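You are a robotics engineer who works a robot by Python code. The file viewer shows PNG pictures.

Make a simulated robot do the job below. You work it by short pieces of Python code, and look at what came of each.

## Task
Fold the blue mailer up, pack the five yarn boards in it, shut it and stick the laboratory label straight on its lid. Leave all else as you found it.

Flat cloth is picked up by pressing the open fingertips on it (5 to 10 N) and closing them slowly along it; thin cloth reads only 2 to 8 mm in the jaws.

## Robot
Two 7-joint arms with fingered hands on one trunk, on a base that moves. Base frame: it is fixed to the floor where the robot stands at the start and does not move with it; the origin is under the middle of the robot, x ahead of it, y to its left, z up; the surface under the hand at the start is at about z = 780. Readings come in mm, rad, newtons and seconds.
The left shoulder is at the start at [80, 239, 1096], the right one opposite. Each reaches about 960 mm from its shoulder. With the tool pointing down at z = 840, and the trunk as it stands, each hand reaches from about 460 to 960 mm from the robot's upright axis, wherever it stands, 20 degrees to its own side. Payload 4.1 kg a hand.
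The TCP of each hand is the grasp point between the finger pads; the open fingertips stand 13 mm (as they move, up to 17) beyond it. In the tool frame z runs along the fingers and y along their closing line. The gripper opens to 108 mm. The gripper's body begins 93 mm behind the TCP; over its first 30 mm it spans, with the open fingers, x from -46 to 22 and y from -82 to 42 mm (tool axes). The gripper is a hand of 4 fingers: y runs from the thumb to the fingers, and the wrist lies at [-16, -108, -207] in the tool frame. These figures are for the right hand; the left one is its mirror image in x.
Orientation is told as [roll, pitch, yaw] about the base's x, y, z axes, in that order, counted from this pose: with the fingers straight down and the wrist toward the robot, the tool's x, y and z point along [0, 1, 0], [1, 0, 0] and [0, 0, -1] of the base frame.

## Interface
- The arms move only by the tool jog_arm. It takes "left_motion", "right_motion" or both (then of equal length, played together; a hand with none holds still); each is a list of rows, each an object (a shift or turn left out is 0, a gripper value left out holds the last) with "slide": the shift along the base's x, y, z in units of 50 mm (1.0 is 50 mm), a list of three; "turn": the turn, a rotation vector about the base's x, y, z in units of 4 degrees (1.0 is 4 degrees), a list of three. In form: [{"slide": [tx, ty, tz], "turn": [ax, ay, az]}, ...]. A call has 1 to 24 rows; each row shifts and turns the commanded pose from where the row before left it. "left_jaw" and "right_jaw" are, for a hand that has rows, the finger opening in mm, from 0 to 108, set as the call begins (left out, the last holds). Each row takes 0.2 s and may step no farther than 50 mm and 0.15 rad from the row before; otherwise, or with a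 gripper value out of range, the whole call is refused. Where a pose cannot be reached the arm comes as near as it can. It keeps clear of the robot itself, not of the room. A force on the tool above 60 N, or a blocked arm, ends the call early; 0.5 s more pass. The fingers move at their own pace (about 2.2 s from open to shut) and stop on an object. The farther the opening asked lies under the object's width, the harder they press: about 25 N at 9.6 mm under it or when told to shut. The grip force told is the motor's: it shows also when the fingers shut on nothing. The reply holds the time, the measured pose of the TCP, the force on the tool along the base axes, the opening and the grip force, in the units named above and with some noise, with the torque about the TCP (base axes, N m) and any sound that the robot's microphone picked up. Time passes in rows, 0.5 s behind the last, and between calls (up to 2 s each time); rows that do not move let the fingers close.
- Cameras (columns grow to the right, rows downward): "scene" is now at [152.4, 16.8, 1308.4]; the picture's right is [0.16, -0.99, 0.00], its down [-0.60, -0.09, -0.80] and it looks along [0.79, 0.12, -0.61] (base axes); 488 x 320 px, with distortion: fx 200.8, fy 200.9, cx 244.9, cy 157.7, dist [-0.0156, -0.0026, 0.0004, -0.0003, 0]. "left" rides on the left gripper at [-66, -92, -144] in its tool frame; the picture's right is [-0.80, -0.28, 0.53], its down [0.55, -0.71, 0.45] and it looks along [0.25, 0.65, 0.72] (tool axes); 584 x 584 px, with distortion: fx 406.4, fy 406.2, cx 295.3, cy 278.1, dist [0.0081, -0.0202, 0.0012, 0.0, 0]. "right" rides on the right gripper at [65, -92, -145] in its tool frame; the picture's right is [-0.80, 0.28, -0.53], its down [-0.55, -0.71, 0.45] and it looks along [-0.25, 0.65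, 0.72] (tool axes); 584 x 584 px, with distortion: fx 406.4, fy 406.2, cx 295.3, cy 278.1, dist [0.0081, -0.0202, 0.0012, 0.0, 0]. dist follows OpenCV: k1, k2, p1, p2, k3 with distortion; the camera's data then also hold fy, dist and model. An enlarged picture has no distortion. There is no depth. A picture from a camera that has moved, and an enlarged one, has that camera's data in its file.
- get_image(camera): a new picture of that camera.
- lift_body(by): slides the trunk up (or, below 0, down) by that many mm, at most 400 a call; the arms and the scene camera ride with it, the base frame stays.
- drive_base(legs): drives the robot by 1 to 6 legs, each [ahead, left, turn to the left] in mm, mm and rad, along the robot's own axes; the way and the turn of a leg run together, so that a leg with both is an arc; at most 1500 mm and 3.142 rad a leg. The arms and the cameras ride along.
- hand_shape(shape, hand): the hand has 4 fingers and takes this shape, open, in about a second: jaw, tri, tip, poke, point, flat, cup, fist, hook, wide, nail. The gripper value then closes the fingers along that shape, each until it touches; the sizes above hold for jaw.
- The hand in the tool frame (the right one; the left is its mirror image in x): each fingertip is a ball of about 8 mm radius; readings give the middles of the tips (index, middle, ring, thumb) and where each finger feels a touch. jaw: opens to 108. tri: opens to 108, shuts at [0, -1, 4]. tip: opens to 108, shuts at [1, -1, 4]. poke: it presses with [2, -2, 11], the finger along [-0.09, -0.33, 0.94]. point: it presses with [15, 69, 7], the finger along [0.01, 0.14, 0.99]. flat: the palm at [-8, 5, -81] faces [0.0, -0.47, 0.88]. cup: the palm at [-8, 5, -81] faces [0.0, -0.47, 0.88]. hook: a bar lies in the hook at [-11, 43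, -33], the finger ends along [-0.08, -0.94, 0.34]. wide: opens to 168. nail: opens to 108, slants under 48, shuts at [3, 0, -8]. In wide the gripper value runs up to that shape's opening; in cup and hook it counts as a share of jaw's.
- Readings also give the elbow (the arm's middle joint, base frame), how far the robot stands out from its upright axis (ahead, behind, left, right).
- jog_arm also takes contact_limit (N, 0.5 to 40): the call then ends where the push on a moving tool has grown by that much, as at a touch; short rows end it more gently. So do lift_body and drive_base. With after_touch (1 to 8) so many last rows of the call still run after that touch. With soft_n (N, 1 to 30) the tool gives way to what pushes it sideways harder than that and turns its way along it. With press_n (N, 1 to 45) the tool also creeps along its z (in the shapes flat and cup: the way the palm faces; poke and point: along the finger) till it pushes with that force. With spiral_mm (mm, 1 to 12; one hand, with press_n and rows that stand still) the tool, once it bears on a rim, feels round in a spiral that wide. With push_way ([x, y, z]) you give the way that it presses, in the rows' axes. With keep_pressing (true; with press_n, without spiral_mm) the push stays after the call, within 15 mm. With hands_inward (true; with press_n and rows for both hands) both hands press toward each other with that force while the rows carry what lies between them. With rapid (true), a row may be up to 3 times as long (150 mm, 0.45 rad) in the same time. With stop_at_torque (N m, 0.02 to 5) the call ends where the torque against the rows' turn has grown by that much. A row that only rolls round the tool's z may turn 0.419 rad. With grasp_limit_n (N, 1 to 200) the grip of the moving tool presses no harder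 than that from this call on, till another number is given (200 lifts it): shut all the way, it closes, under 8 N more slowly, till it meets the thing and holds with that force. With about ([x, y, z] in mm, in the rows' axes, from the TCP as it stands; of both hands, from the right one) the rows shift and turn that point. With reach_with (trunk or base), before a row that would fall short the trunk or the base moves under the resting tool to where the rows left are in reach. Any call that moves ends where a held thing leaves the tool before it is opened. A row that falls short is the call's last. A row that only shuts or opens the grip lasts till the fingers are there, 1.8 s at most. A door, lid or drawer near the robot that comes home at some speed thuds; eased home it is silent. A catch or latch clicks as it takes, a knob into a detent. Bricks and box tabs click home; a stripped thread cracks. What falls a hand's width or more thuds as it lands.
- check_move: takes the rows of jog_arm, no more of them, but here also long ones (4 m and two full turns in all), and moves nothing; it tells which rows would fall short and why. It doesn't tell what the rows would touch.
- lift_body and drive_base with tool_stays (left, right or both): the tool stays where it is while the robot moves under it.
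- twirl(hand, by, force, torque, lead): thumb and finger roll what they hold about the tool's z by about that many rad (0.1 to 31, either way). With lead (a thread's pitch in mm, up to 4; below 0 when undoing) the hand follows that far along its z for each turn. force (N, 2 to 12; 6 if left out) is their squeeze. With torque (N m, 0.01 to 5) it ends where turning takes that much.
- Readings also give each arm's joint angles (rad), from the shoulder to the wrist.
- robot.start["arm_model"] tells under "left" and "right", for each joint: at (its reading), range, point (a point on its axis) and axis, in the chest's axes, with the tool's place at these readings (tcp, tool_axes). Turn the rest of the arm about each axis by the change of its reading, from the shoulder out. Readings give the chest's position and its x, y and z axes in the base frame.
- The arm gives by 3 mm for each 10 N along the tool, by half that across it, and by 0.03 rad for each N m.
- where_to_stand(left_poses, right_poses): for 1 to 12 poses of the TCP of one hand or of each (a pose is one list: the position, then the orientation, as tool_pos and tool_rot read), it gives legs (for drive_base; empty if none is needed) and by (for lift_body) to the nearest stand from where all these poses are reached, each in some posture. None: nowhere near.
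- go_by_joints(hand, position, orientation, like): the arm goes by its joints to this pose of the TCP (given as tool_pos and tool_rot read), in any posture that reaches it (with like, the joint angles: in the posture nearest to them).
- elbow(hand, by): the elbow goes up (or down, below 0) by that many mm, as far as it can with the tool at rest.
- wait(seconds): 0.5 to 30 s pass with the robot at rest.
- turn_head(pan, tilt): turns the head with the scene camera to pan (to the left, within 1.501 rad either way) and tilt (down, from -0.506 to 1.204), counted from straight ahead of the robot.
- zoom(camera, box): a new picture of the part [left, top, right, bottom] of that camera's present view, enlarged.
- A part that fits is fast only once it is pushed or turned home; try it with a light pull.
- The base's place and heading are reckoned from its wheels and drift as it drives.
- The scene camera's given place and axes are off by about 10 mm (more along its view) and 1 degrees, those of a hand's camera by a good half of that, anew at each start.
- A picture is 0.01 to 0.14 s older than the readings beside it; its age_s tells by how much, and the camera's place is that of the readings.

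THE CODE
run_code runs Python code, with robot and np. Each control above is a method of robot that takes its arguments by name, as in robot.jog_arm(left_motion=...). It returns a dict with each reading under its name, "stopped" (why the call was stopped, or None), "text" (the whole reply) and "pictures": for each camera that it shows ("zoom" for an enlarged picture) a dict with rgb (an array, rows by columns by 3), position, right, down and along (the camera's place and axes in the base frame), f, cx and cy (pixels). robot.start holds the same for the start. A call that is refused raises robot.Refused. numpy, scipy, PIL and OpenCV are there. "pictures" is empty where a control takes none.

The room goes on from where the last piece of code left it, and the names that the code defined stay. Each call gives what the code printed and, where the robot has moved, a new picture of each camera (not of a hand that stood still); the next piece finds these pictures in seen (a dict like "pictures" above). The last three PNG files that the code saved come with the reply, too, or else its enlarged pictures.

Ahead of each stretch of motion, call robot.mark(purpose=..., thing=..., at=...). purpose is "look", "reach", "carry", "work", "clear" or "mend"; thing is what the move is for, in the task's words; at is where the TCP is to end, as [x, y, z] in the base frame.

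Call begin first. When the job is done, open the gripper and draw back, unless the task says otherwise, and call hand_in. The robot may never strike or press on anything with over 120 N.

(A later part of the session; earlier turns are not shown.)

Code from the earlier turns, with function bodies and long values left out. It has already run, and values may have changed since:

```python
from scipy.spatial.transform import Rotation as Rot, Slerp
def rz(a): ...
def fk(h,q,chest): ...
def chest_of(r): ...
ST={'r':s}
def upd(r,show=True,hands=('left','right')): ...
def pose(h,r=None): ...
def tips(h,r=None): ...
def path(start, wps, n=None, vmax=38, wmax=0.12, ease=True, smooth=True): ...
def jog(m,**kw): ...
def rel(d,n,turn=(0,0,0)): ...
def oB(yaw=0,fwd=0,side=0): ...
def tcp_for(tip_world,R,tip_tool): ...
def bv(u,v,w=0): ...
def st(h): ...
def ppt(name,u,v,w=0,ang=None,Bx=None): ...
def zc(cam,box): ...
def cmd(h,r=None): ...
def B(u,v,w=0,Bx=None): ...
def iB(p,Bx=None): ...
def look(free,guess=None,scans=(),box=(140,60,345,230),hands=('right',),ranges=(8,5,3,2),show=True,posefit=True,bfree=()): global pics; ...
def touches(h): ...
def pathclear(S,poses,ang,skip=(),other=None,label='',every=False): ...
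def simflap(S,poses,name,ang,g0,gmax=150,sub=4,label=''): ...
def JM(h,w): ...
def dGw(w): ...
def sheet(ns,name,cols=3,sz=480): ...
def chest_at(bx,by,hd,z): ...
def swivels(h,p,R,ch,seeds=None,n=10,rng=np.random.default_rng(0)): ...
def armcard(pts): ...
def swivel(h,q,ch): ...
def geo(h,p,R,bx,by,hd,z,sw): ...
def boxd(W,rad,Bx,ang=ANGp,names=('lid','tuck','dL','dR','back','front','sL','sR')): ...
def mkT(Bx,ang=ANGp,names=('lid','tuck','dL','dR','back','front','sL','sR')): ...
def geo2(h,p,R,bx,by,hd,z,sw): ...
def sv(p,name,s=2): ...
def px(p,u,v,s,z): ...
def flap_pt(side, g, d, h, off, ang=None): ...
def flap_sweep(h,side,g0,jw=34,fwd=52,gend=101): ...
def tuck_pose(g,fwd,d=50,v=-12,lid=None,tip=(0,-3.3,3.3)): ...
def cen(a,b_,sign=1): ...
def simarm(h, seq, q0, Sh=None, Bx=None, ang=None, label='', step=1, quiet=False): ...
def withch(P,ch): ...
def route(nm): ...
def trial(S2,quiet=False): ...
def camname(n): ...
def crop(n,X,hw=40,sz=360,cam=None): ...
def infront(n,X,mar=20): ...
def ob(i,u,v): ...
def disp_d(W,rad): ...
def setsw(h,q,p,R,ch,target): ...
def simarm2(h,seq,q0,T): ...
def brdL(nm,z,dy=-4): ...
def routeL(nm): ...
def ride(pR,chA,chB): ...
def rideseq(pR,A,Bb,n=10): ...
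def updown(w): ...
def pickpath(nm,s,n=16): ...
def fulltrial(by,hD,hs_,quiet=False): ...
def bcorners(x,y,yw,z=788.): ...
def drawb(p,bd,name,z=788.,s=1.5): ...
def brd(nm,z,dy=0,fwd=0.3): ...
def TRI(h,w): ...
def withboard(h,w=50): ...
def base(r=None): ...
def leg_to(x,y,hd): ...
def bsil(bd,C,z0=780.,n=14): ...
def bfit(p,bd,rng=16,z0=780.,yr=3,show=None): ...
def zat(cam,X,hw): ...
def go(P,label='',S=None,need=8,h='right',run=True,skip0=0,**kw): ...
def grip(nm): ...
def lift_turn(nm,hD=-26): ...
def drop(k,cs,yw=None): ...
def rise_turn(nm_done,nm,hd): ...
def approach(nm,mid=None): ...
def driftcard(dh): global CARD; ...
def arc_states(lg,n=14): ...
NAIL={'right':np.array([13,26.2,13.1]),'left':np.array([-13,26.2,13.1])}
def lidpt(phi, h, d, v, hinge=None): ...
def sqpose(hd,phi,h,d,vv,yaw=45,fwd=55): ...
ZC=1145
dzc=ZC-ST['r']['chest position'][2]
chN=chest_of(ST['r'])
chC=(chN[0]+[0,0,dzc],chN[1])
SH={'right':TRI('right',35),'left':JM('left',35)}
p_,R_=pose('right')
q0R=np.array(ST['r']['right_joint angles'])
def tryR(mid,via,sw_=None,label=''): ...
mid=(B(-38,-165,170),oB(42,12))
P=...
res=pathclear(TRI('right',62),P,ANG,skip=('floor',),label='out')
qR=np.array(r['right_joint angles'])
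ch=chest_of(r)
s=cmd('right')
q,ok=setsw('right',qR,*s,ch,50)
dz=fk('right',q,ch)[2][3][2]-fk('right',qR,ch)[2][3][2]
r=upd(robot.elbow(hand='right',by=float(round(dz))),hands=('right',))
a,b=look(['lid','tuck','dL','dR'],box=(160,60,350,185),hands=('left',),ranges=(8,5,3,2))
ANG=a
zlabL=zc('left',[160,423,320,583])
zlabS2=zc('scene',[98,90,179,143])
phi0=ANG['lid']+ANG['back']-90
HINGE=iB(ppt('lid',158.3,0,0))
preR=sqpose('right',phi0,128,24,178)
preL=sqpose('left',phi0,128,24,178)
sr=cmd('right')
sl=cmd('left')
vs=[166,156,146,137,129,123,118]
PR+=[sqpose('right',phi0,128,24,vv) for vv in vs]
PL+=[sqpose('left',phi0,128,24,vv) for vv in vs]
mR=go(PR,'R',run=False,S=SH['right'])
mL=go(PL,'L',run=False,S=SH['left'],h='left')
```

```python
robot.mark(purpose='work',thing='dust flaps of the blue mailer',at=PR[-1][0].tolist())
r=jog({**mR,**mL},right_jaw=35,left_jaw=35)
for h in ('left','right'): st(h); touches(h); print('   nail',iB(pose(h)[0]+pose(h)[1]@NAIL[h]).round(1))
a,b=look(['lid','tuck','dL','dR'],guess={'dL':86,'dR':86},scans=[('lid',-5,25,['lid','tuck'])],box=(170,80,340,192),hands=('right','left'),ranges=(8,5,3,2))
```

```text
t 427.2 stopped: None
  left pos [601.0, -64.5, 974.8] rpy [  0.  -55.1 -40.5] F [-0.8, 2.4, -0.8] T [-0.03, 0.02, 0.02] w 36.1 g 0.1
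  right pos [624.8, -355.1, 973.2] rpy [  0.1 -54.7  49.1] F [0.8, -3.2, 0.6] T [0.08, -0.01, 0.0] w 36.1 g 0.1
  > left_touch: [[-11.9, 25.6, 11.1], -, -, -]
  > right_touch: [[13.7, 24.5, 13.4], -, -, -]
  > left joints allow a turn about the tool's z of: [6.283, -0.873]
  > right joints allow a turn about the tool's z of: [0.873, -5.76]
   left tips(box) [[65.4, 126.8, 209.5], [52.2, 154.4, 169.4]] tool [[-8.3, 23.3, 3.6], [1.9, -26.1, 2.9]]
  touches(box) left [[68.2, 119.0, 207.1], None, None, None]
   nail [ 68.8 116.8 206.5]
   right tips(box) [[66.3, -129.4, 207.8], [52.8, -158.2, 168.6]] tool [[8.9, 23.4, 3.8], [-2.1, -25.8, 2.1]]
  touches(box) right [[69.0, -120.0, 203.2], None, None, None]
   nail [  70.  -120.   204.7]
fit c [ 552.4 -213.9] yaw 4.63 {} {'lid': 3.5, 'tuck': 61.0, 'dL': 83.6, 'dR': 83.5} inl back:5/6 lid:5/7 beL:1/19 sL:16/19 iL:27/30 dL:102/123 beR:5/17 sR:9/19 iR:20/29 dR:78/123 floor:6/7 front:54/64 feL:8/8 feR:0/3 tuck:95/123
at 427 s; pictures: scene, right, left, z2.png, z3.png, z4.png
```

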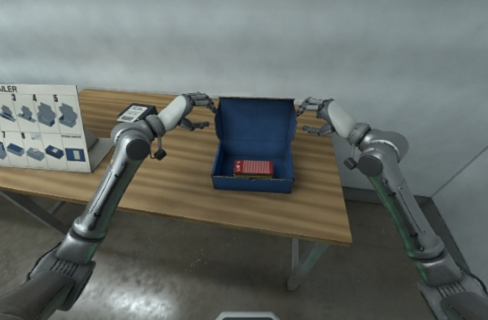

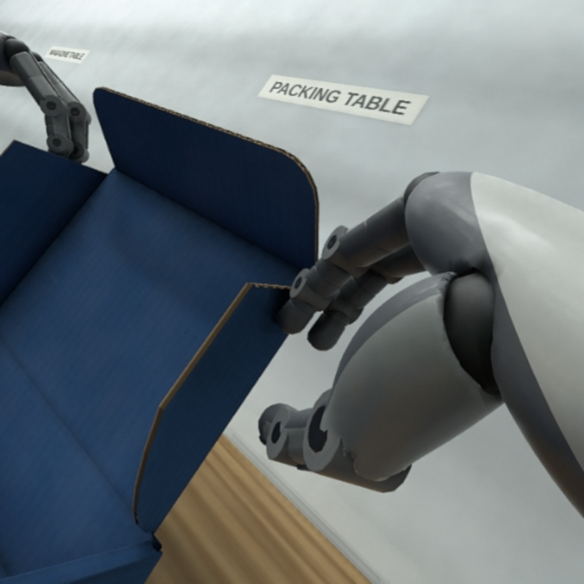

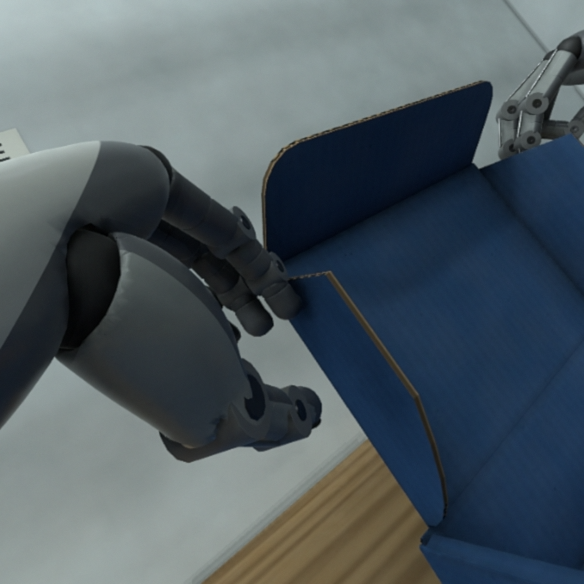

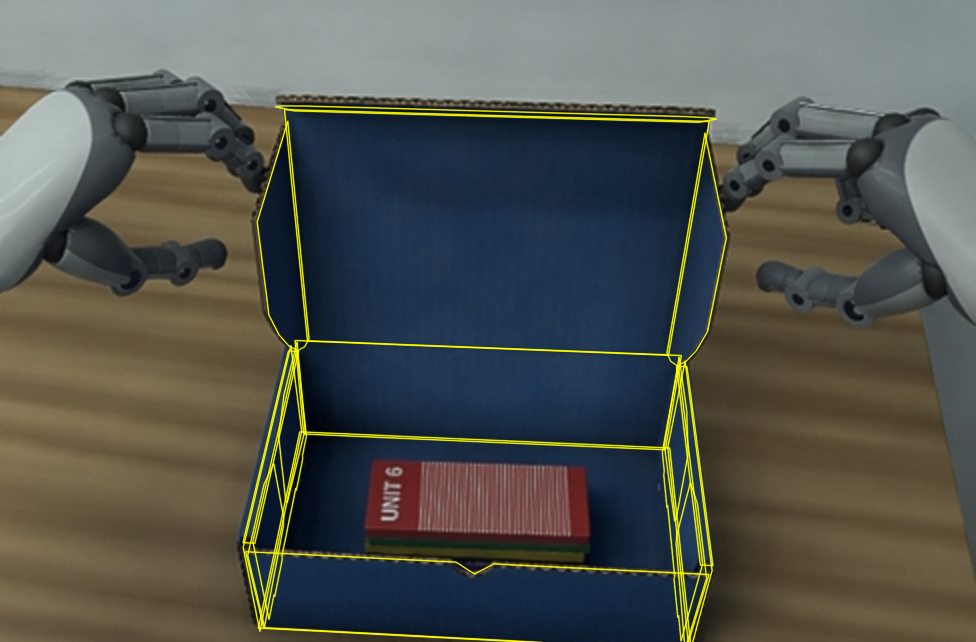

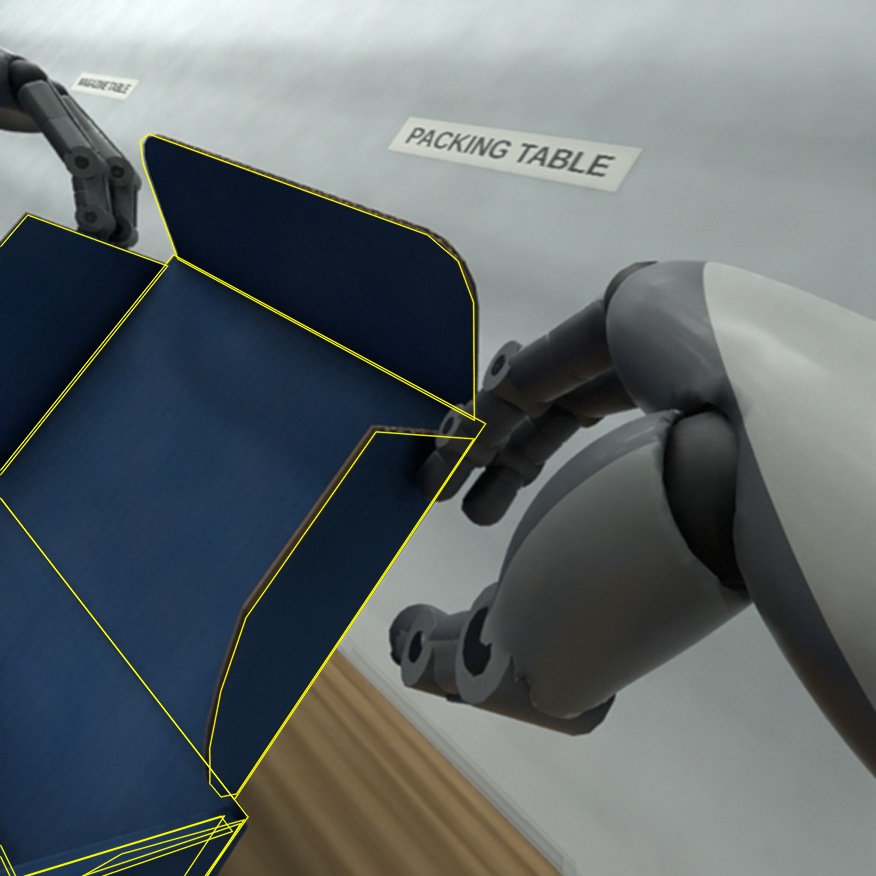

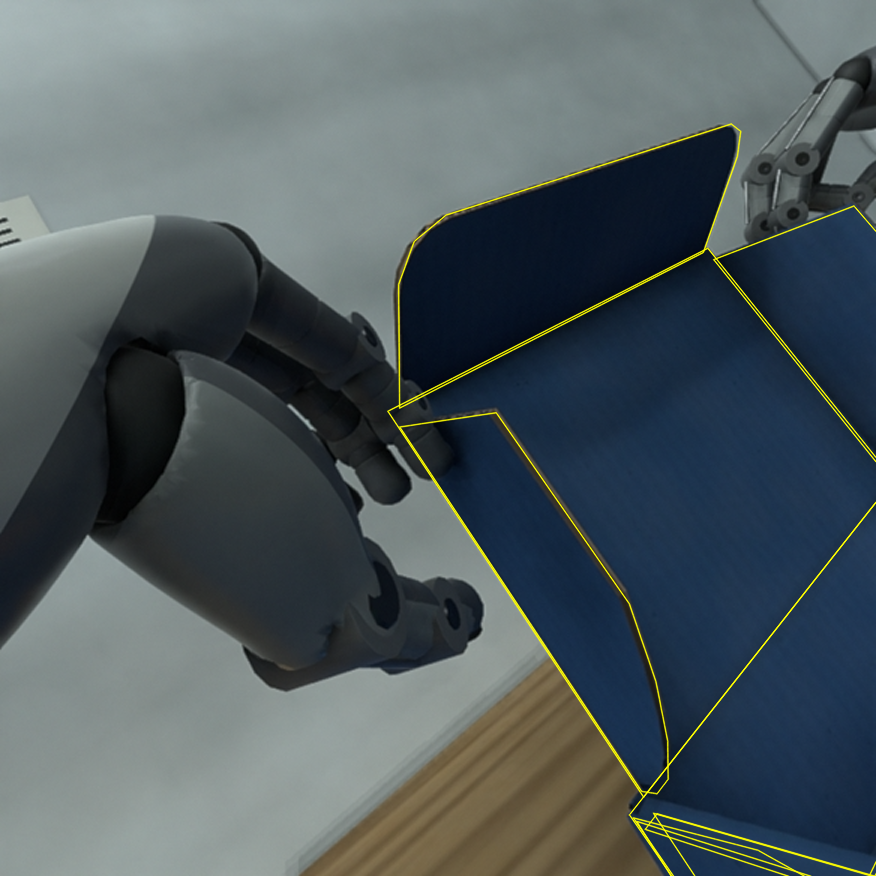

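```python
BOX=b; ANG=a
def arcrows(th0,r0,steps,dv=None):
    # steps: list of (angle,radius); returns slides of the contact point in the base frame
    out={'left':[],'right':[]}; pu=np.array([-r0*np.sin(np.radians(th0)),r0*np.cos(np.radians(th0))])
    for i,(th,rr) in enumerate(steps):
        q_=np.array([-rr*np.sin(np.radians(th)),rr*np.cos(np.radians(th))]); d=q_-pu; pu=q_; v_=0 if dv is None else dv[i]
        for h,sg in (('left',1),('right',-1)): out[h]+=rel(bv(d[0],-sg*v_,d[1]),1)
    return {'left_motion':out['left'],'right_motion':out['right']}
steps=[(8.7,130.8),(8.7,130.5),(10,129.3),(13.5,128),(18.5,127),(24.5,126.3),(31,126),(36,126)]
m=arcrows(8.7,130.8,steps,dv=[3.4,2.8,0,0,0,0,0,0])
robot.mark(purpose='work',thing='lid of the blue mailer',at=sqpose('right',62,124,24,113)[0].tolist())
r=jog(m)
for h in ('left','right'): touches(h)
a,b=look(['lid','tuck','dL','dR','back'],guess={'dL':96,'dR':96,'lid':28},scans=[('lid',5,40,['lid','tuck'])],box=(170,80,340,192),hands=('right','left'),ranges=(8,5,3,2))
```

```text
t 429.9 stopped: None
  left pos [547.7, -74.0, 946.6] rpy [  0.1 -55.1 -40.5] F [-1.4, 1.0, 0.2] T [0.02, 0.01, 0.03] w 35.0 g 0.1
  right pos [570.6, -351.1, 944.9] rpy [  0.1 -54.7  49.3] F [-0.4, 0.0, -0.5] T [0.01, 0.0, 0.02] w 36.2 g 0.0
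  > left_touch: [-, -, [26.3, 25.4, 7.4], -]
  > left joints allow a turn about the tool's z of: [5.76, -0.873]
  > right joints allow a turn about the tool's z of: [0.698, -5.411]
  touches(box) left [None, None, [39.8, 143.9, 180.9], None]
  touches(box) right []
fit c [ 555.1 -213.6] yaw 4.17 {} {'lid': 37.8, 'tuck': 51.3, 'dL': 98.0, 'dR': 95.8, 'back': 86.7} inl lid:3/8 tuck:22/41 iL:30/32 dL:20/39 dR:16/29 floor:3/6 front:51/66 feL:8/9 sL:27/34 feR:2/10 sR:29/35 iR:30/36 back:3/6 beL:0/3 beR:0/1
at 430 s; pictures: scene, right, left, z2.png, z3.png, z4.png
```

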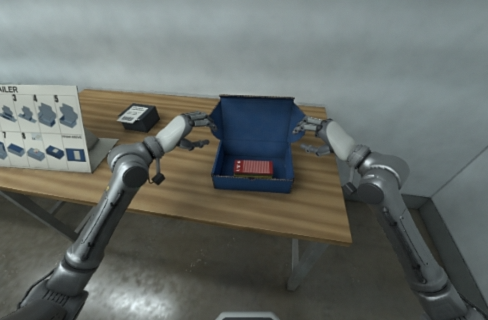

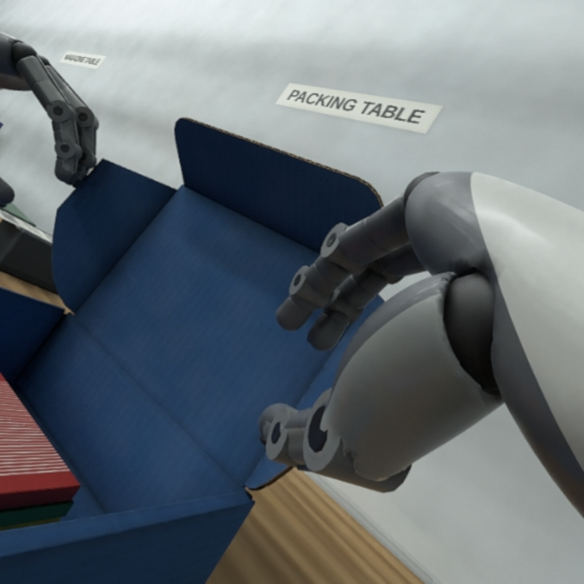

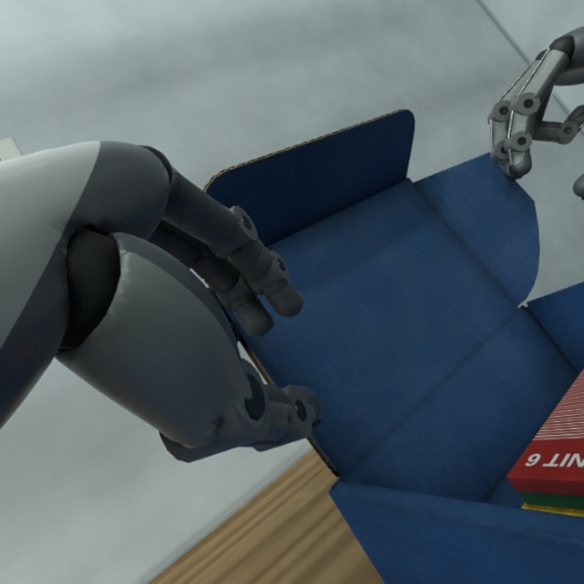

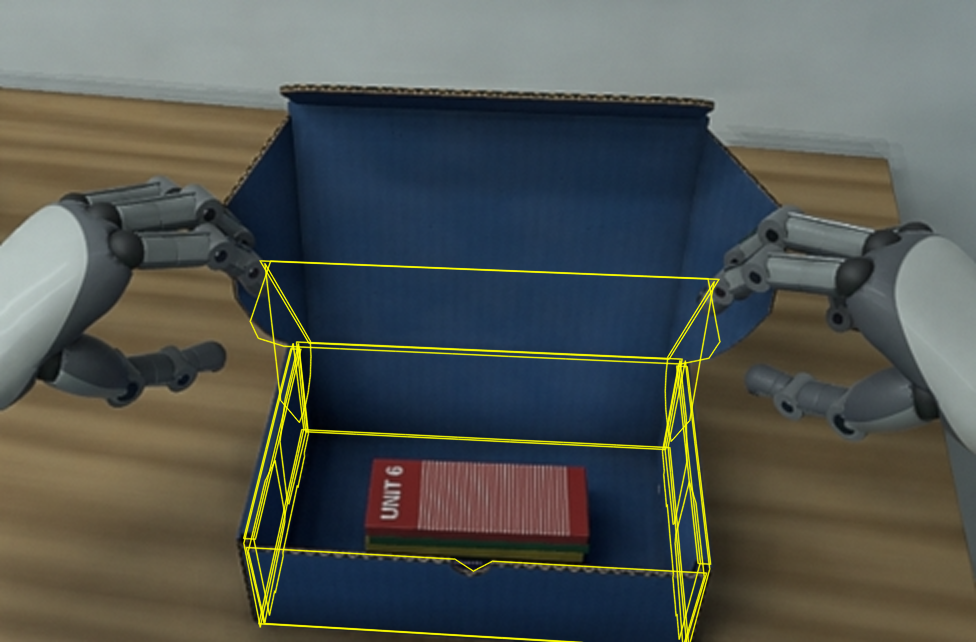

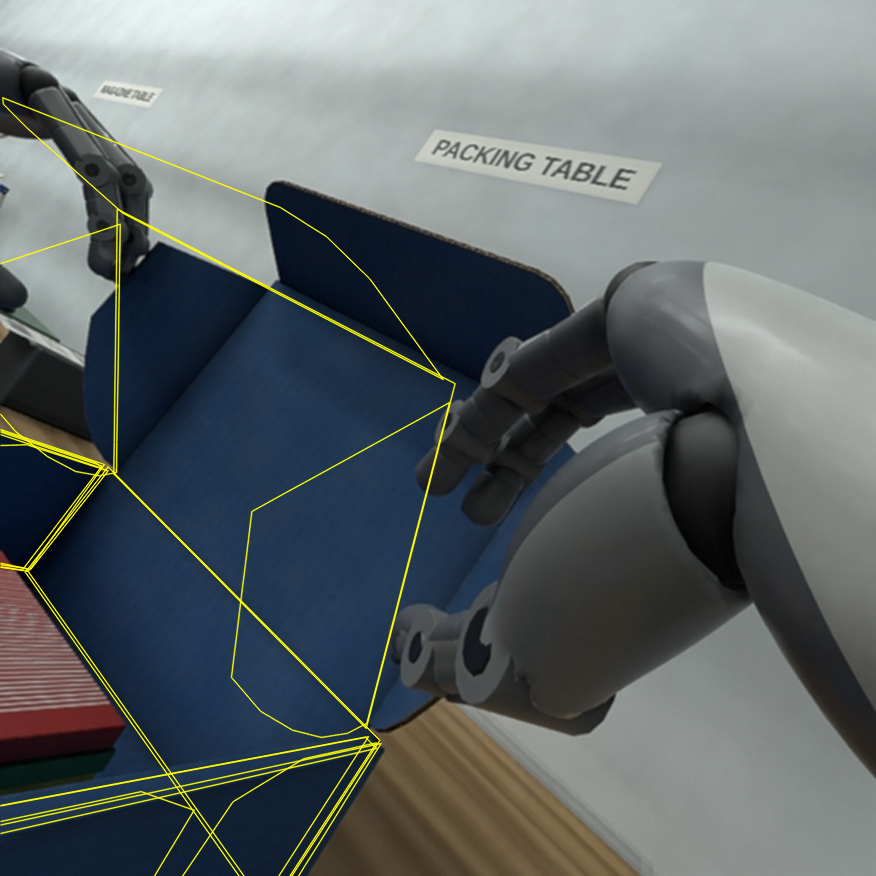

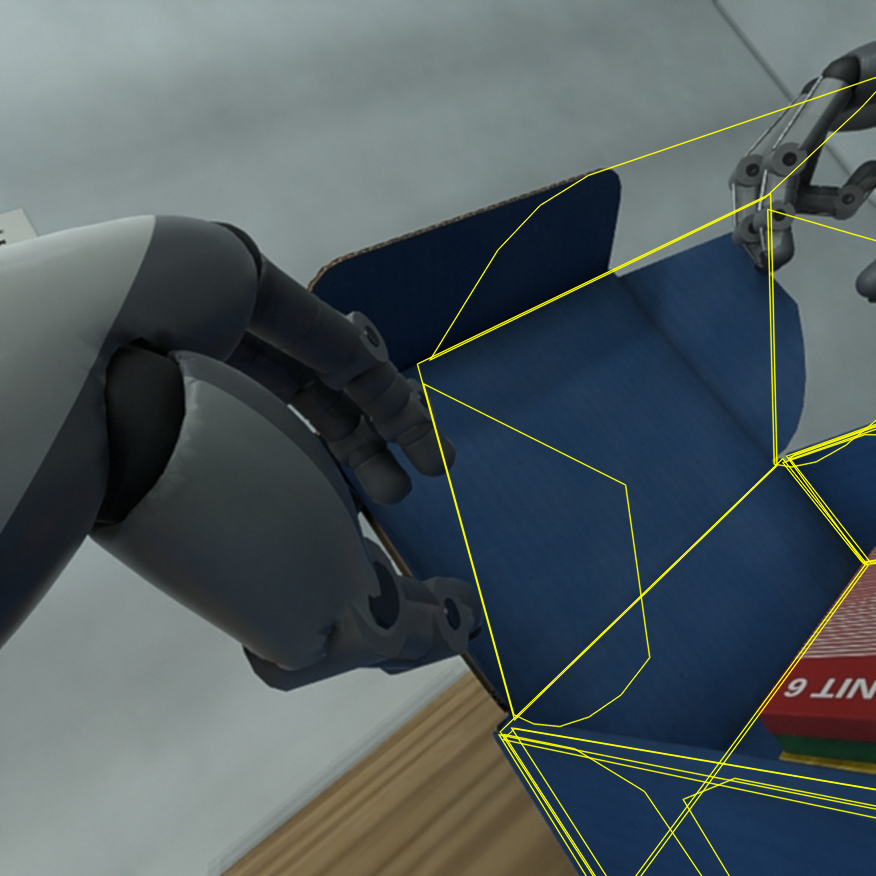

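```python
a,b=look(['lid','tuck','dL','dR','back'],guess={'dL':52,'dR':48,'lid':2,'tuck':60},scans=[('lid',-10,20,['lid','tuck']),('dL',35,80,['dL']),('dR',35,80,['dR'])],box=(170,80,340,192),hands=('right','left'),ranges=(8,5,3,2))
```

```text
fit c [ 555.1 -213.7] yaw 4.19 {} {'lid': -1.6, 'tuck': 60.9, 'dL': 66.9, 'dR': 50.7, 'back': 86.0} inl back:3/12 lid:4/7 tuck:181/190 beL:18/31 sL:27/37 iL:33/41 dL:71/100 beR:1/12 sR:25/41 iR:38/46 dR:98/115 floor:3/6 front:51/66 feL:8/9 feR:6/8
at 430 s; pictures: z2.png, z3.png, z4.png
```

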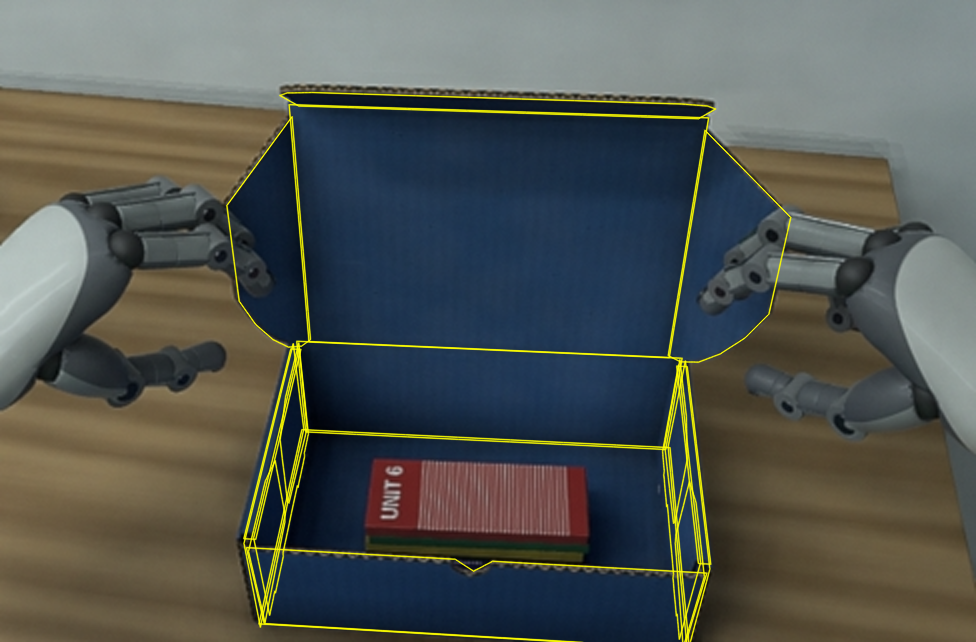

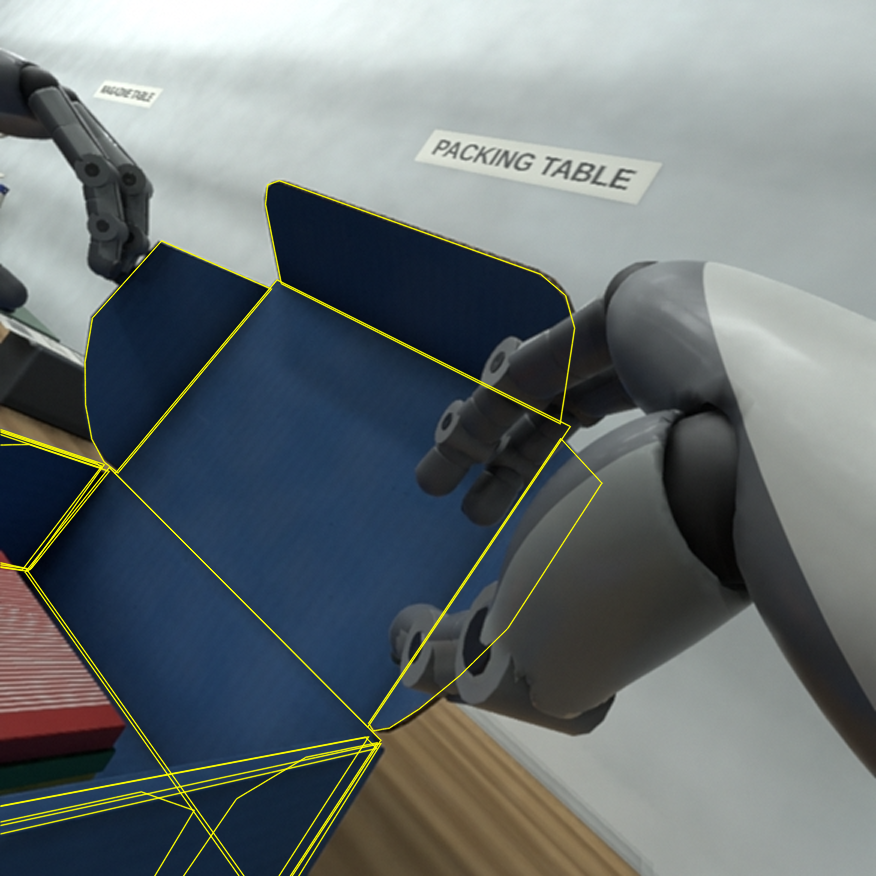

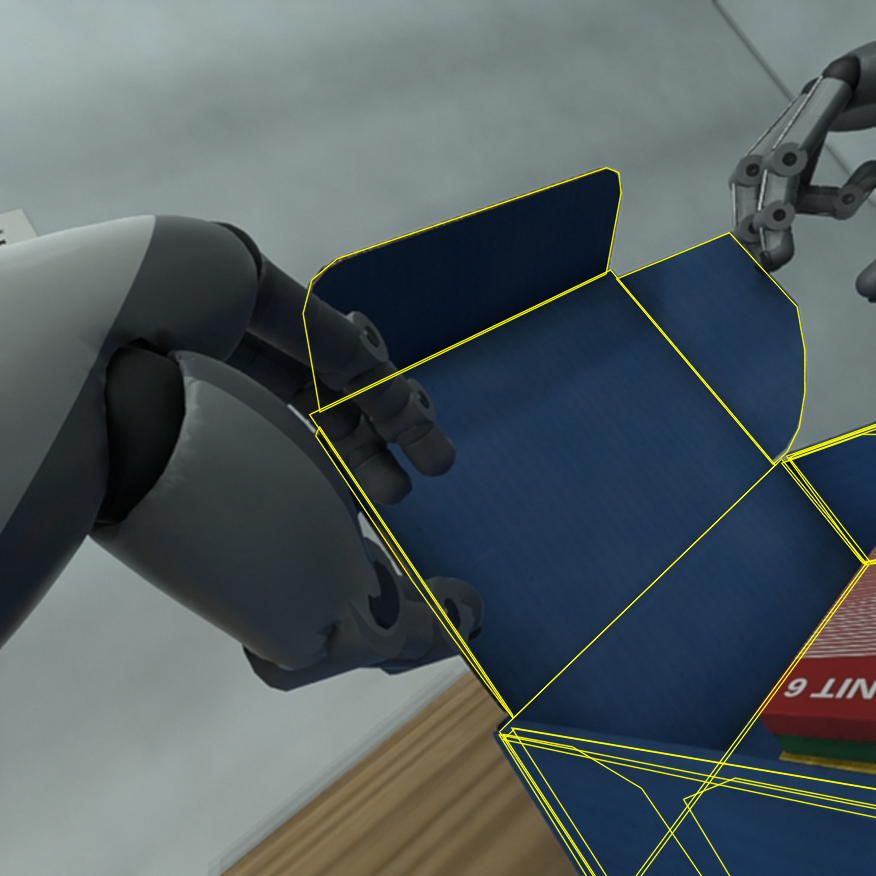

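```python
BOX=b; ANG=dict(a)
phi0=ANG['lid']+ANG['back']-90; HINGE=iB(ppt('lid',158.3,0,0)); print(phi0,HINGE)
THB={'right':np.array([-2.8,-30.5,2.5]),'left':np.array([2.8,-30.5,2.5])}; IDX={'right':np.array([8.8,30,4.2]),'left':np.array([-8.8,30,4.2])}
def stR(hd,rho,beta=27):
    e=np.array([np.sin(np.radians(rho)),0,np.cos(np.radians(rho))]); i=np.array([0,1. if hd=='right' else -1.,0]); cb,sb=np.cos(np.radians(beta)),np.sin(np.radians(beta))
    y=cb*e+sb*i; z=-sb*e+cb*i; return rz(BOX['yaw'])@np.c_[np.cross(y,z),y,z]
def stpose(hd,phi,h,d,vv,rho0=59,hinge=None):
    sg=1 if hd=='left' else -1; R=stR(hd,rho0-phi); return (tcp_for(lidpt(phi,h,d,sg*vv,hinge),R,THB[hd]),R)
SH={'right':TRI('right',45),'left':JM('left',45)}
PP={}
for hd,sd,sg in (('right','dR',-1),('left','dL',1)):
    s=cmd(hd); pre=stpose(hd,phi0,106,28,186); print(hd,'now',iB(s[0]).round(0),'pre',iB(pre[0]).round(0),'index',iB(pre[0]+pre[1]@IDX[hd]).round(0),'turn',np.degrees(Rot.from_matrix(pre[1]@s[1].T).magnitude()).round())
    Rm=Slerp([0,1],Rot.from_matrix([s[1],pre[1]]))
    P=path(s,[(s[0]+bv(-12,sg*28,0),Rm(0.1).as_matrix()),(B(20,sg*212,178),Rm(0.55).as_matrix()),(B(72,sg*205,198),Rm(0.95).as_matrix()),pre],n=15)
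    a0=dict(ANG,dL=52); pathclear(SH[hd],P,a0,label=' out')
    P2=[stpose(hd,phi0,106,28,vv) for vv in (174,162,152,143,135,129,125)]
    simflap(SH[hd],[pre]+P2,sd,a0,a0[sd],label=' squeeze'); pathclear(SH[hd],P2,dict(a0,dL=90,dR=90),skip=(sd,),label=' sq')
    A_=[stpose(hd,phi,102,28,122) for phi in np.linspace(phi0,62,12)]
    for phi in (30,62): print('  ',phi,pathclear(SH[hd],[stpose(hd,phi,102,28,122)],dict(ANG,lid=phi+90-ANG['back'],dL=93,dR=93),skip=(sd,),label='')[0][:3])
    q=simarm(hd,withch(P+P2,chest_of(ST['r'])),np.array(ST['r'][hd+'_joint angles']),label=' arm',ang=a0,Sh=SH[hd]); simarm(hd,withch(A_,chest_of(ST['r'])),q,label=' arc',ang=a0,Sh=SH[hd])
    PP[hd]=P+P2
```

```text
-5.555037444831825 [85.58  0.   76.01]
right now [   5. -138.  163.] pre [  92. -174.  199.] index [ 111. -157.  218.] turn 75.0
 out [(0, 18.7, 'middle', 'dR'), (1, 20.6, 'middle', 'dR'), (2, 22.9, 'middle', 'dR'), (3, 26.3, 'middle', 'dR'), (4, 30.0, 'middle', 'dR'), (5, 32.7, 'index', 'dR'), (6, 32.5, 'index', 'dR'), (7, 31.2, 'index', 'dR'), (8, 30.0, 'index', 'dR'), (9, 30.0, 'index', 'dR'), (10, 32.3, 'index', 'dR'), (11, 37.2, 'index', 'dR'), (12, 42.5, 'index', 'dR'), (13, 35.3, 'thumb', 'dR'), (14, 27.3, 'thumb', 'dR')]
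 squeeze
   (1, np.float64(50.72123906646689), 'thumb', 18.0, [265.0, 174.0], -28)
   (2, np.float64(50.72123906646689), 'thumb', 8.7, [265.0, 167.0], -19)
   (3, np.float64(50.72123906646689), 'thumb', 1.0, [265.0, 160.0], -11)
   (4, np.float64(59.72123906646689), 'thumb', 0.3, [265.0, 154.0], -10)
   (5, np.float64(71.2212390664669), 'thumb', 0.3, [265.0, 148.0], -10)
   (6, np.float64(81.2212390664669), 'thumb', 0.1, [265.0, 145.0], -10)
   (7, np.float64(89.2212390664669), 'thumb', 0.2, [265.0, 144.0], -10)
 sq [(0, 25.0, 'index', 'lid'), (1, 13.8, 'index', 'lid'), (2, 5.6, 'index', 'lid'), (3, 2.0, 'index', 'lid'), (4, 2.0, 'index', 'lid'), (5, 2.0, 'index', 'lid'), (6, 2.0, 'index', 'lid')]
 [(0, 2.2, 'index', 'lid')]
   30 [(2.2, 'index', 'lid'), (13.7, 'index', 'tuck'), (63.8, 'thumb', 'rR')]
 [(0, 2.6, 'index', 'lid')]
   62 [(2.6, 'index', 'lid'), (13.0, 'thumb', 'rR'), (13.7, 'index', 'tuck')]
 arm q [ 0.69  0.61 -0.19  1.33  2.19 -1.12 -0.08] sw [ 45. 638.] elb [ 351. -651.  933.] {'card': (855, 21), 'box': (148, 21), 'table': (93, 21), 'hcard': (644, 21), 'hbox': (-9, 20), 'hdisp': (579, 21), 'wall': (326, 14), 'marg': (24, 0), 'err': (0, 21)}
 arc q [ 0.37  0.46  0.03  1.69  2.13 -1.31 -1.18] sw [ 31. 567.] elb [ 250. -643.  840.] {'card': (853, 2), 'box': (138, 4), 'table': (36, 11), 'hcard': (641, 0), 'hbox': (-10, 0), 'hdisp': (576, 0), 'wall': (331, 0), 'marg': (68, 0), 'err': (0, 11)}
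left now [  3. 140. 164.] pre [ 92. 174. 199.] index [111. 157. 218.] turn 75.0
 out [(0, 7.9, 'ring', 'dL'), (1, 20.1, 'ring', 'dL'), (2, 24.8, 'middle', 'dL'), (3, 28.1, 'middle', 'dL'), (4, 32.0, 'middle', 'dL'), (5, 33.7, 'index', 'dL'), (6, 33.6, 'index', 'dL'), (7, 31.9, 'index', 'dL'), (8, 30.2, 'index', 'dL'), (9, 29.8, 'index', 'dL'), (10, 32.0, 'index', 'dL'), (11, 37.3, 'index', 'dL'), (12, 43.6, 'index', 'dL'), (13, 36.8, 'thumb', 'dL'), (14, 28.8, 'thumb', 'dL')]
 squeeze
   (1, 52, 'thumb', 19.4, [265.0, 174.0], -30)
   (2, 52, 'thumb', 9.9, [265.0, 166.0], -20)
   (3, 52, 'thumb', 2.0, [265.0, 160.0], -12)
   (4, 59.5, 'thumb', 0.1, [265.0, 154.0], -10)
   (5, 71.0, 'thumb', 0.1, [265.0, 148.0], -10)
   (6, 81.5, 'thumb', 0.2, [265.0, 145.0], -10)
   (7, 89.0, 'thumb', 0.1, [265.0, 144.0], -10)
 sq [(0, 25.0, 'index', 'lid'), (1, 13.8, 'index', 'lid'), (2, 5.6, 'index', 'lid'), (3, 2.0, 'index', 'lid'), (4, 2.0, 'index', 'lid'), (5, 2.0, 'index', 'lid'), (6, 2.0, 'index', 'lid')]
 [(0, 2.2, 'index', 'lid')]
   30 [(2.2, 'index', 'lid'), (13.7, 'index', 'tuck'), (63.8, 'thumb', 'rL')]
 [(0, 2.6, 'index', 'lid')]
   62 [(2.6, 'index', 'lid'), (13.0, 'thumb', 'rL'), (13.7, 'index', 'tuck')]
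 arm q [ 0.85  0.5  -0.21  1.1   2.18 -1.28 -0.16] sw [ 43. 674.] elb [284. 139. 957.] {'card': (71, 12), 'box': (146, 21), 'table': (130, 9), 'hcard': (75, 12), 'hbox': (-9, 21), 'hdisp': (106, 14), 'wall': (359, 21), 'marg': (33, 0), 'err': (0, 21)}
 arc q [ 0.5   0.41 -0.01  1.53  2.14 -1.43 -1.21] sw [ 29. 603.] elb [185. 126. 855.] {'card': (164, 0), 'box': (139, 5), 'table': (57, 11), 'hcard': (170, 1), 'hbox': (-10, 0), 'hdisp': (141, 0), 'wall': (359, 0), 'marg': (57, 11), 'err': (0, 11)}
at 430 s; pictures: none, as the robot has not moved
```

```python
M={}
for hd,sg in (('right',-1),('left',1)):
    s=cmd(hd); pre=stpose(hd,phi0,106,25,186); Rm=Slerp([0,1],Rot.from_matrix([s[1],pre[1]]))
    P=path(s,[(s[0]+bv(-12,sg*26,0),Rm(0.1).as_matrix()),(B(22,sg*204,178),Rm(0.55).as_matrix()),(B(74,sg*198,198),Rm(0.95).as_matrix()),pre],n=15)
    print(min(c_[0][0] for c_ in pathclear(SH[hd],P[1:],dict(ANG,dL=52),label=hd)))
    P+=[stpose(hd,phi0,106,25,vv) for vv in (174,162,152,143,135,129,125)]
    M.update(go(P,hd,run=False,S=SH[hd],h=hd))
robot.mark(purpose='mend',thing='dust flaps and lid of the blue mailer',at=stpose('right',phi0,106,25,125)[0].tolist())
r=jog(M,right_jaw=45,left_jaw=45)
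for h in ('left','right'): st(h); touches(h)
a,b=look(['lid','tuck','dL','dR'],guess={'dL':86,'dR':86},scans=[('lid',-10,15,['lid','tuck'])],box=(170,80,340,192),hands=('right','left'),ranges=(8,5,3,2))
```

```text
right [(0, 20.2, 'middle', 'dR'), (1, 20.8, 'middle', 'dR'), (2, 22.2, 'middle', 'dR'), (3, 23.8, 'middle', 'dR'), (4, 25.8, 'middle', 'dR'), (5, 24.9, 'index', 'dR'), (6, 23.1, 'index', 'dR'), (7, 22.0, 'index', 'dR'), (8, 22.4, 'index', 'dR'), (9, 25.4, 'index', 'dR'), (10, 31.2, 'index', 'dR'), (11, 37.2, 'index', 'dR'), (12, 34.2, 'thumb', 'dR'), (13, 29.2, 'thumb', 'dR')]
20.2
right q [ 0.7   0.6  -0.18  1.32  2.18 -1.13 -0.08] sw [ 44. 641.] elb [ 353. -648.  934.] {'card': (855, 21), 'box': (149, 21), 'table': (93, 21), 'hcard': (644, 21), 'hbox': (-9, 21), 'hdisp': (579, 21), 'wall': (323, 14), 'marg': (24, 0), 'err': (0, 21)}
left [(0, 18.3, 'ring', 'dL'), (1, 22.6, 'middle', 'dL'), (2, 24.0, 'middle', 'dL'), (3, 25.9, 'middle', 'dL'), (4, 27.4, 'index', 'dL'), (5, 25.9, 'index', 'dL'), (6, 23.9, 'index', 'dL'), (7, 22.2, 'index', 'dL'), (8, 22.3, 'index', 'dL'), (9, 25.4, 'index', 'dL'), (10, 31.3, 'index', 'dL'), (11, 38.0, 'index', 'dL'), (12, 35.8, 'thumb', 'dL'), (13, 30.7, 'thumb', 'dL')]
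18.3
left q [ 0.86  0.49 -0.21  1.07  2.18 -1.29 -0.16] sw [ 42. 677.] elb [287. 136. 959.] {'card': (78, 12), 'box': (161, 21), 'table': (128, 9), 'hcard': (82, 12), 'hbox': (-8, 21), 'hdisp': (105, 14), 'wall': (356, 21), 'marg': (33, 0), 'err': (0, 21)}
t 434.8 stopped: None
  left pos [642.7, -94.1, 979.3] rpy [-77.9 -22.3 -25.4] F [-0.9, 3.6, 0.5] T [0.06, 0.02, -0.06] w 44.8 g 0.0
  right pos [656.8, -320.4, 980.2] rpy [ 77.6 -22.7  33.6] F [0.1, -1.7, 1.1] T [-0.05, 0.0, 0.07] w 46.2 g 0.0
  > left_touch: [-, -, -, [1.2, -32.6, 11.9]]
  > right_touch: [-, -, -, [-1.1, -32.8, 12.1]]
  > left joints allow a turn about the tool's z of: [0.524, -2.269]
  > right joints allow a turn about the tool's z of: [2.618, -0.873]
   left tips(box) [[114.1, 94.5, 215.9], [70.5, 124.9, 182.2]] tool [[-9.4, 30.0, 5.2], [2.4, -31.8, 2.7]]
  touches(box) left [None, None, None, [65.5, 117.1, 181.2]]
   right tips(box) [[111.2, -97.9, 217.7], [68.2, -125.2, 181.8]] tool [[10.2, 29.0, 3.2], [-3.5, -31.8, 3.5]]
  touches(box) right [None, None, None, [62.8, -118.0, 181.8]]
fit c [ 554.2 -212.6] yaw 3.58 {} {'lid': 0.1, 'tuck': 60.7, 'dL': 87.8, 'dR': 86.0} inl back:2/2 lid:5/7 tuck:65/78 beL:0/18 sL:14/23 iL:21/30 dL:79/107 sR:12/22 iR:20/37 dR:88/117 floor:3/4 front:69/75 feL:2/16 feR:5/9 beR:0/1
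at 435 s; pictures: scene, right, left, z2.png, z3.png, z4.png
```

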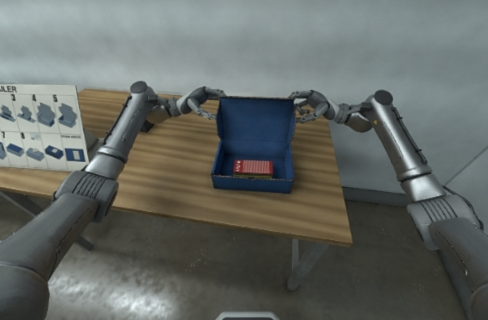

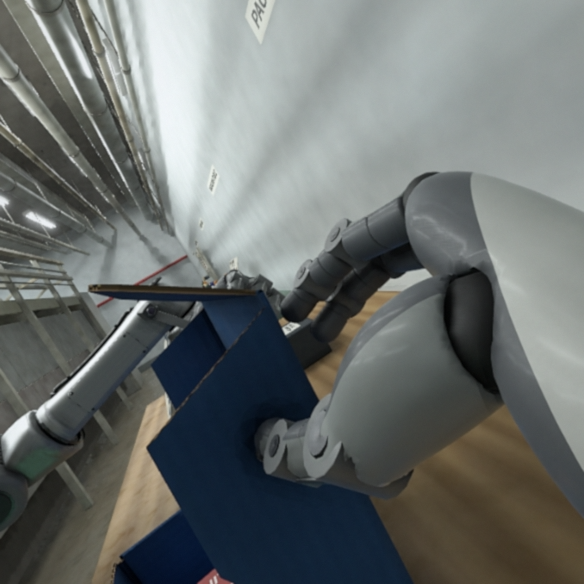

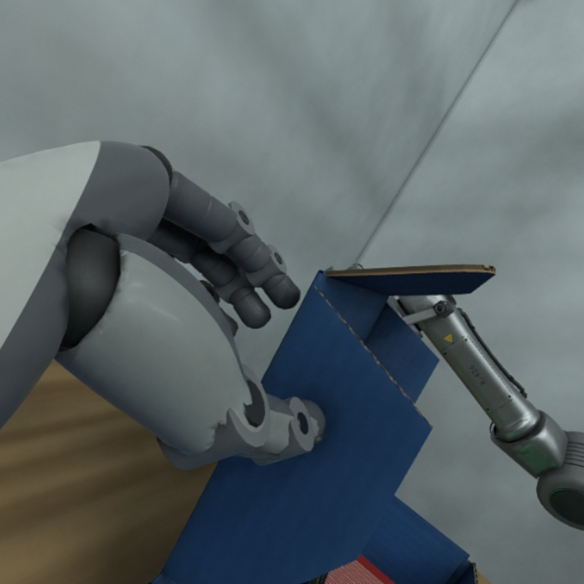

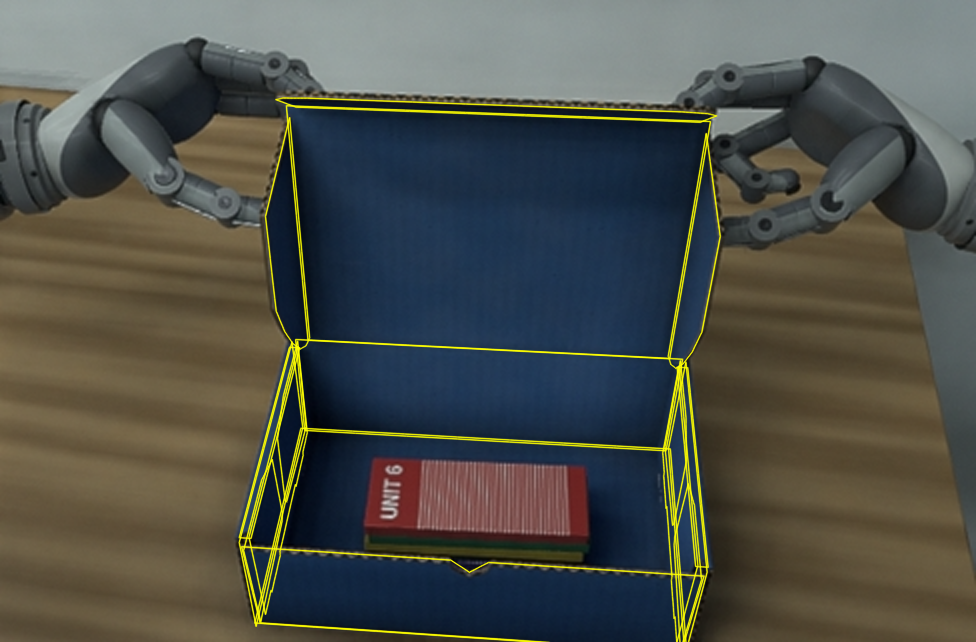

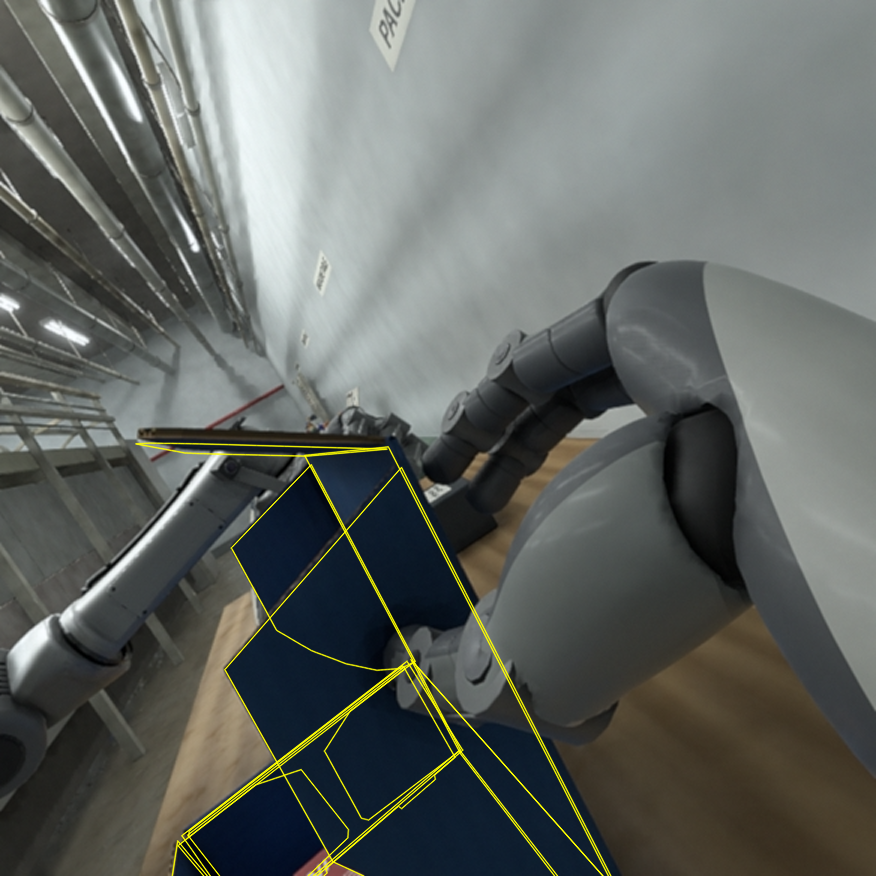

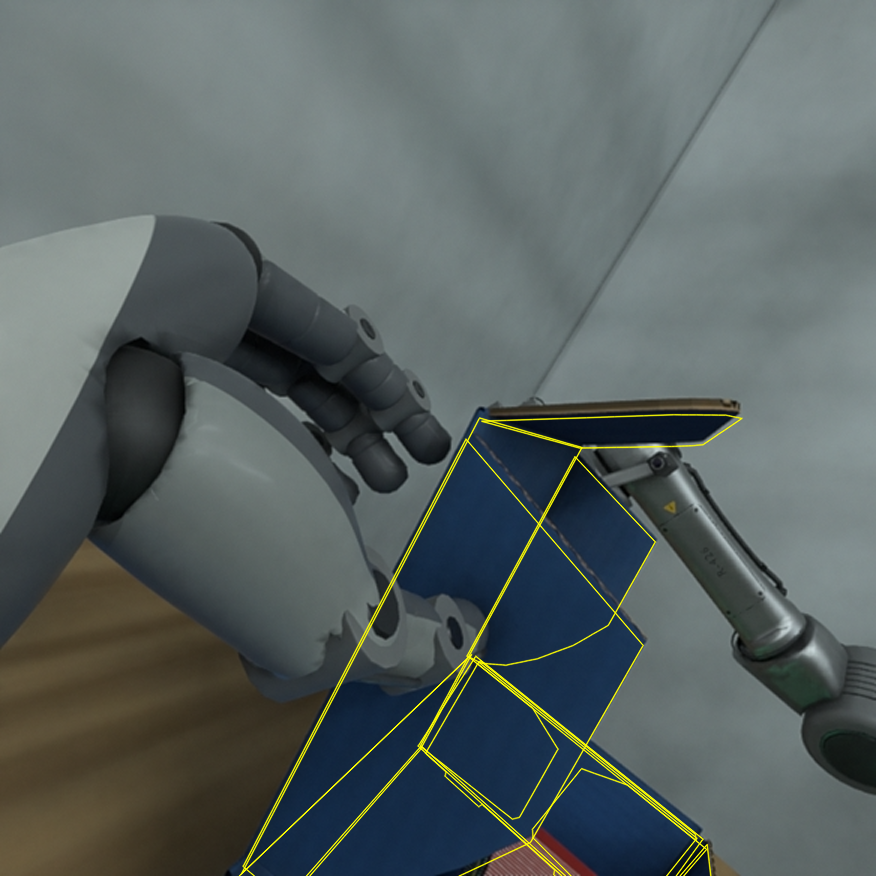

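```python
BOX=b; ANG=dict(a); phi0=ANG['lid']+ANG['back']-90; HINGE=iB(ppt('lid',158.3,0,0)); print(phi0,HINGE)
THB={'right':np.array([-3.2,-31.5,3.0]),'left':np.array([2.6,-31.5,2.8])}; IDX={'right':np.array([9.6,29.3,3.8]),'left':np.array([-9.2,30,4.6])}
def inlid(P,phi):
    q_=iB(P)-HINGE; a_=np.radians(phi); return np.round([-q_[0]*np.sin(a_)+q_[2]*np.cos(a_),-q_[0]*np.cos(a_)-q_[2]*np.sin(a_),q_[1]],1)
for hd in ('left','right'): print(hd,'thumb',inlid(tips(hd)[3],phi0),'index',inlid(tips(hd)[0],phi0))
keys=[(phi0,106,25,123,56),(phi0+1,105.5,27.5,121.7,52),(2,104.5,28,121.7,52),(8,103,28,121.7,52),(14.5,101.5,28,121.7,52),(21,100.3,28,121.7,52),(26.5,99.5,28,121.7,52),(30,99,28,121.7,52)]
M={}
for hd in ('left','right'):
    P=[stpose(hd,k[0],k[1],k[2],k[3],rho0=k[4],hinge=HINGE) for k in keys]; print(hd,[inlid(p[0]+p[1]@IDX[hd],k[0]).tolist() for p,k in zip(P,keys)][::3])
    M.update(go(P,hd,run=False,S=SH[hd],h=hd))
robot.mark(purpose='work',thing='lid of the blue mailer',at=stpose('right',62,98,28,121.7,rho0=52,hinge=HINGE)[0].tolist())
r=jog(M)
for h in ('left','right'): touches(h)
a,b=look(['lid','tuck','dL','dR','back'],guess={'dL':93,'dR':93,'lid':32},scans=[('lid',0,45,['lid','tuck'])],box=(170,80,340,192),hands=('right','left'),ranges=(8,5,3,2))
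```

```text
-3.8753423488014533 [85.58 -0.   75.98]
left thumb [104.9  22.8 124.6] index [141.5 -18.7  94.6]
right thumb [ 104.5   22.4 -125.6] index [143.2 -17.8 -97.8]
left [[146.0, -13.2, 93.5], [145.5, -7.3, 92.2], [142.0, -7.3, 92.2]]
left q [ 0.64  0.44 -0.05  1.42  2.14 -1.35 -0.76] sw [ 32. 623.] elb [229. 135. 890.] {'card': (164, 0), 'box': (177, 7), 'table': (87, 7), 'hcard': (169, 0), 'hbox': (-10, 5), 'hdisp': (142, 0), 'wall': (358, 0), 'marg': (65, 7), 'err': (0, 7)}
right [[146.7, -12.5, -94.7], [146.2, -6.5, -93.4], [142.7, -6.5, -93.4]]
right q [ 0.48  0.53 -0.02  1.64  2.13 -1.18 -0.7 ] sw [ 35. 579.] elb [ 291. -651.  870.] {'card': (852, 2), 'box': (175, 7), 'table': (61, 7), 'hcard': (640, 1), 'hbox': (-9, 2), 'hdisp': (579, 0), 'wall': (334, 0), 'marg': (71, 0), 'err': (0, 7)}
t 436.9 stopped: None
  left pos [567.0, -100.4, 960.1] rpy [-41.4 -55.5 -50. ] F [-0.2, 2.2, 3.0] T [0.07, 0.05, 0.03] w 44.3 g 0.1
  right pos [581.6, -322.2, 961.2] rpy [ 41.8 -55.6  57.2] F [-0.1, -3.6, 1.5] T [-0.08, 0.02, 0.0] w 45.8 g 0.1
  > left_touch: [[-13.3, 25.5, 5.7], -, -, [3.4, -26.5, 8.7]]
  > right_touch: [[13.8, 25.2, 6.0], -, -, [-5.2, -28.6, 10.3]]
  > left joints allow a turn about the tool's z of: [1.047, -4.189]
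  > right joints allow a turn about the tool's z of: [4.014, -2.443]
  touches(box) left [[15.0, 94.4, 201.4], None, None, [12.5, 115.5, 151.0]]
  touches(box) right [[15.1, -94.3, 202.4], None, None, [13.9, -114.9, 149.0]]
fit c [ 548.3 -212.7] yaw 3.22 {} {'lid': 2.6, 'tuck': 77.0, 'dL': 85.4, 'dR': 89.4, 'back': 96.0} inl tuck:111/117 iL:24/30 dL:24/42 iR:16/41 dR:19/49 floor:5/17 front:105/116 feL:0/18 sL:15/26 feR:1/11 sR:11/14 beL:1/1 lid:1/1 beR:1/1
at 437 s; pictures: scene, right, left, z2.png, z3.png, z4.png
```

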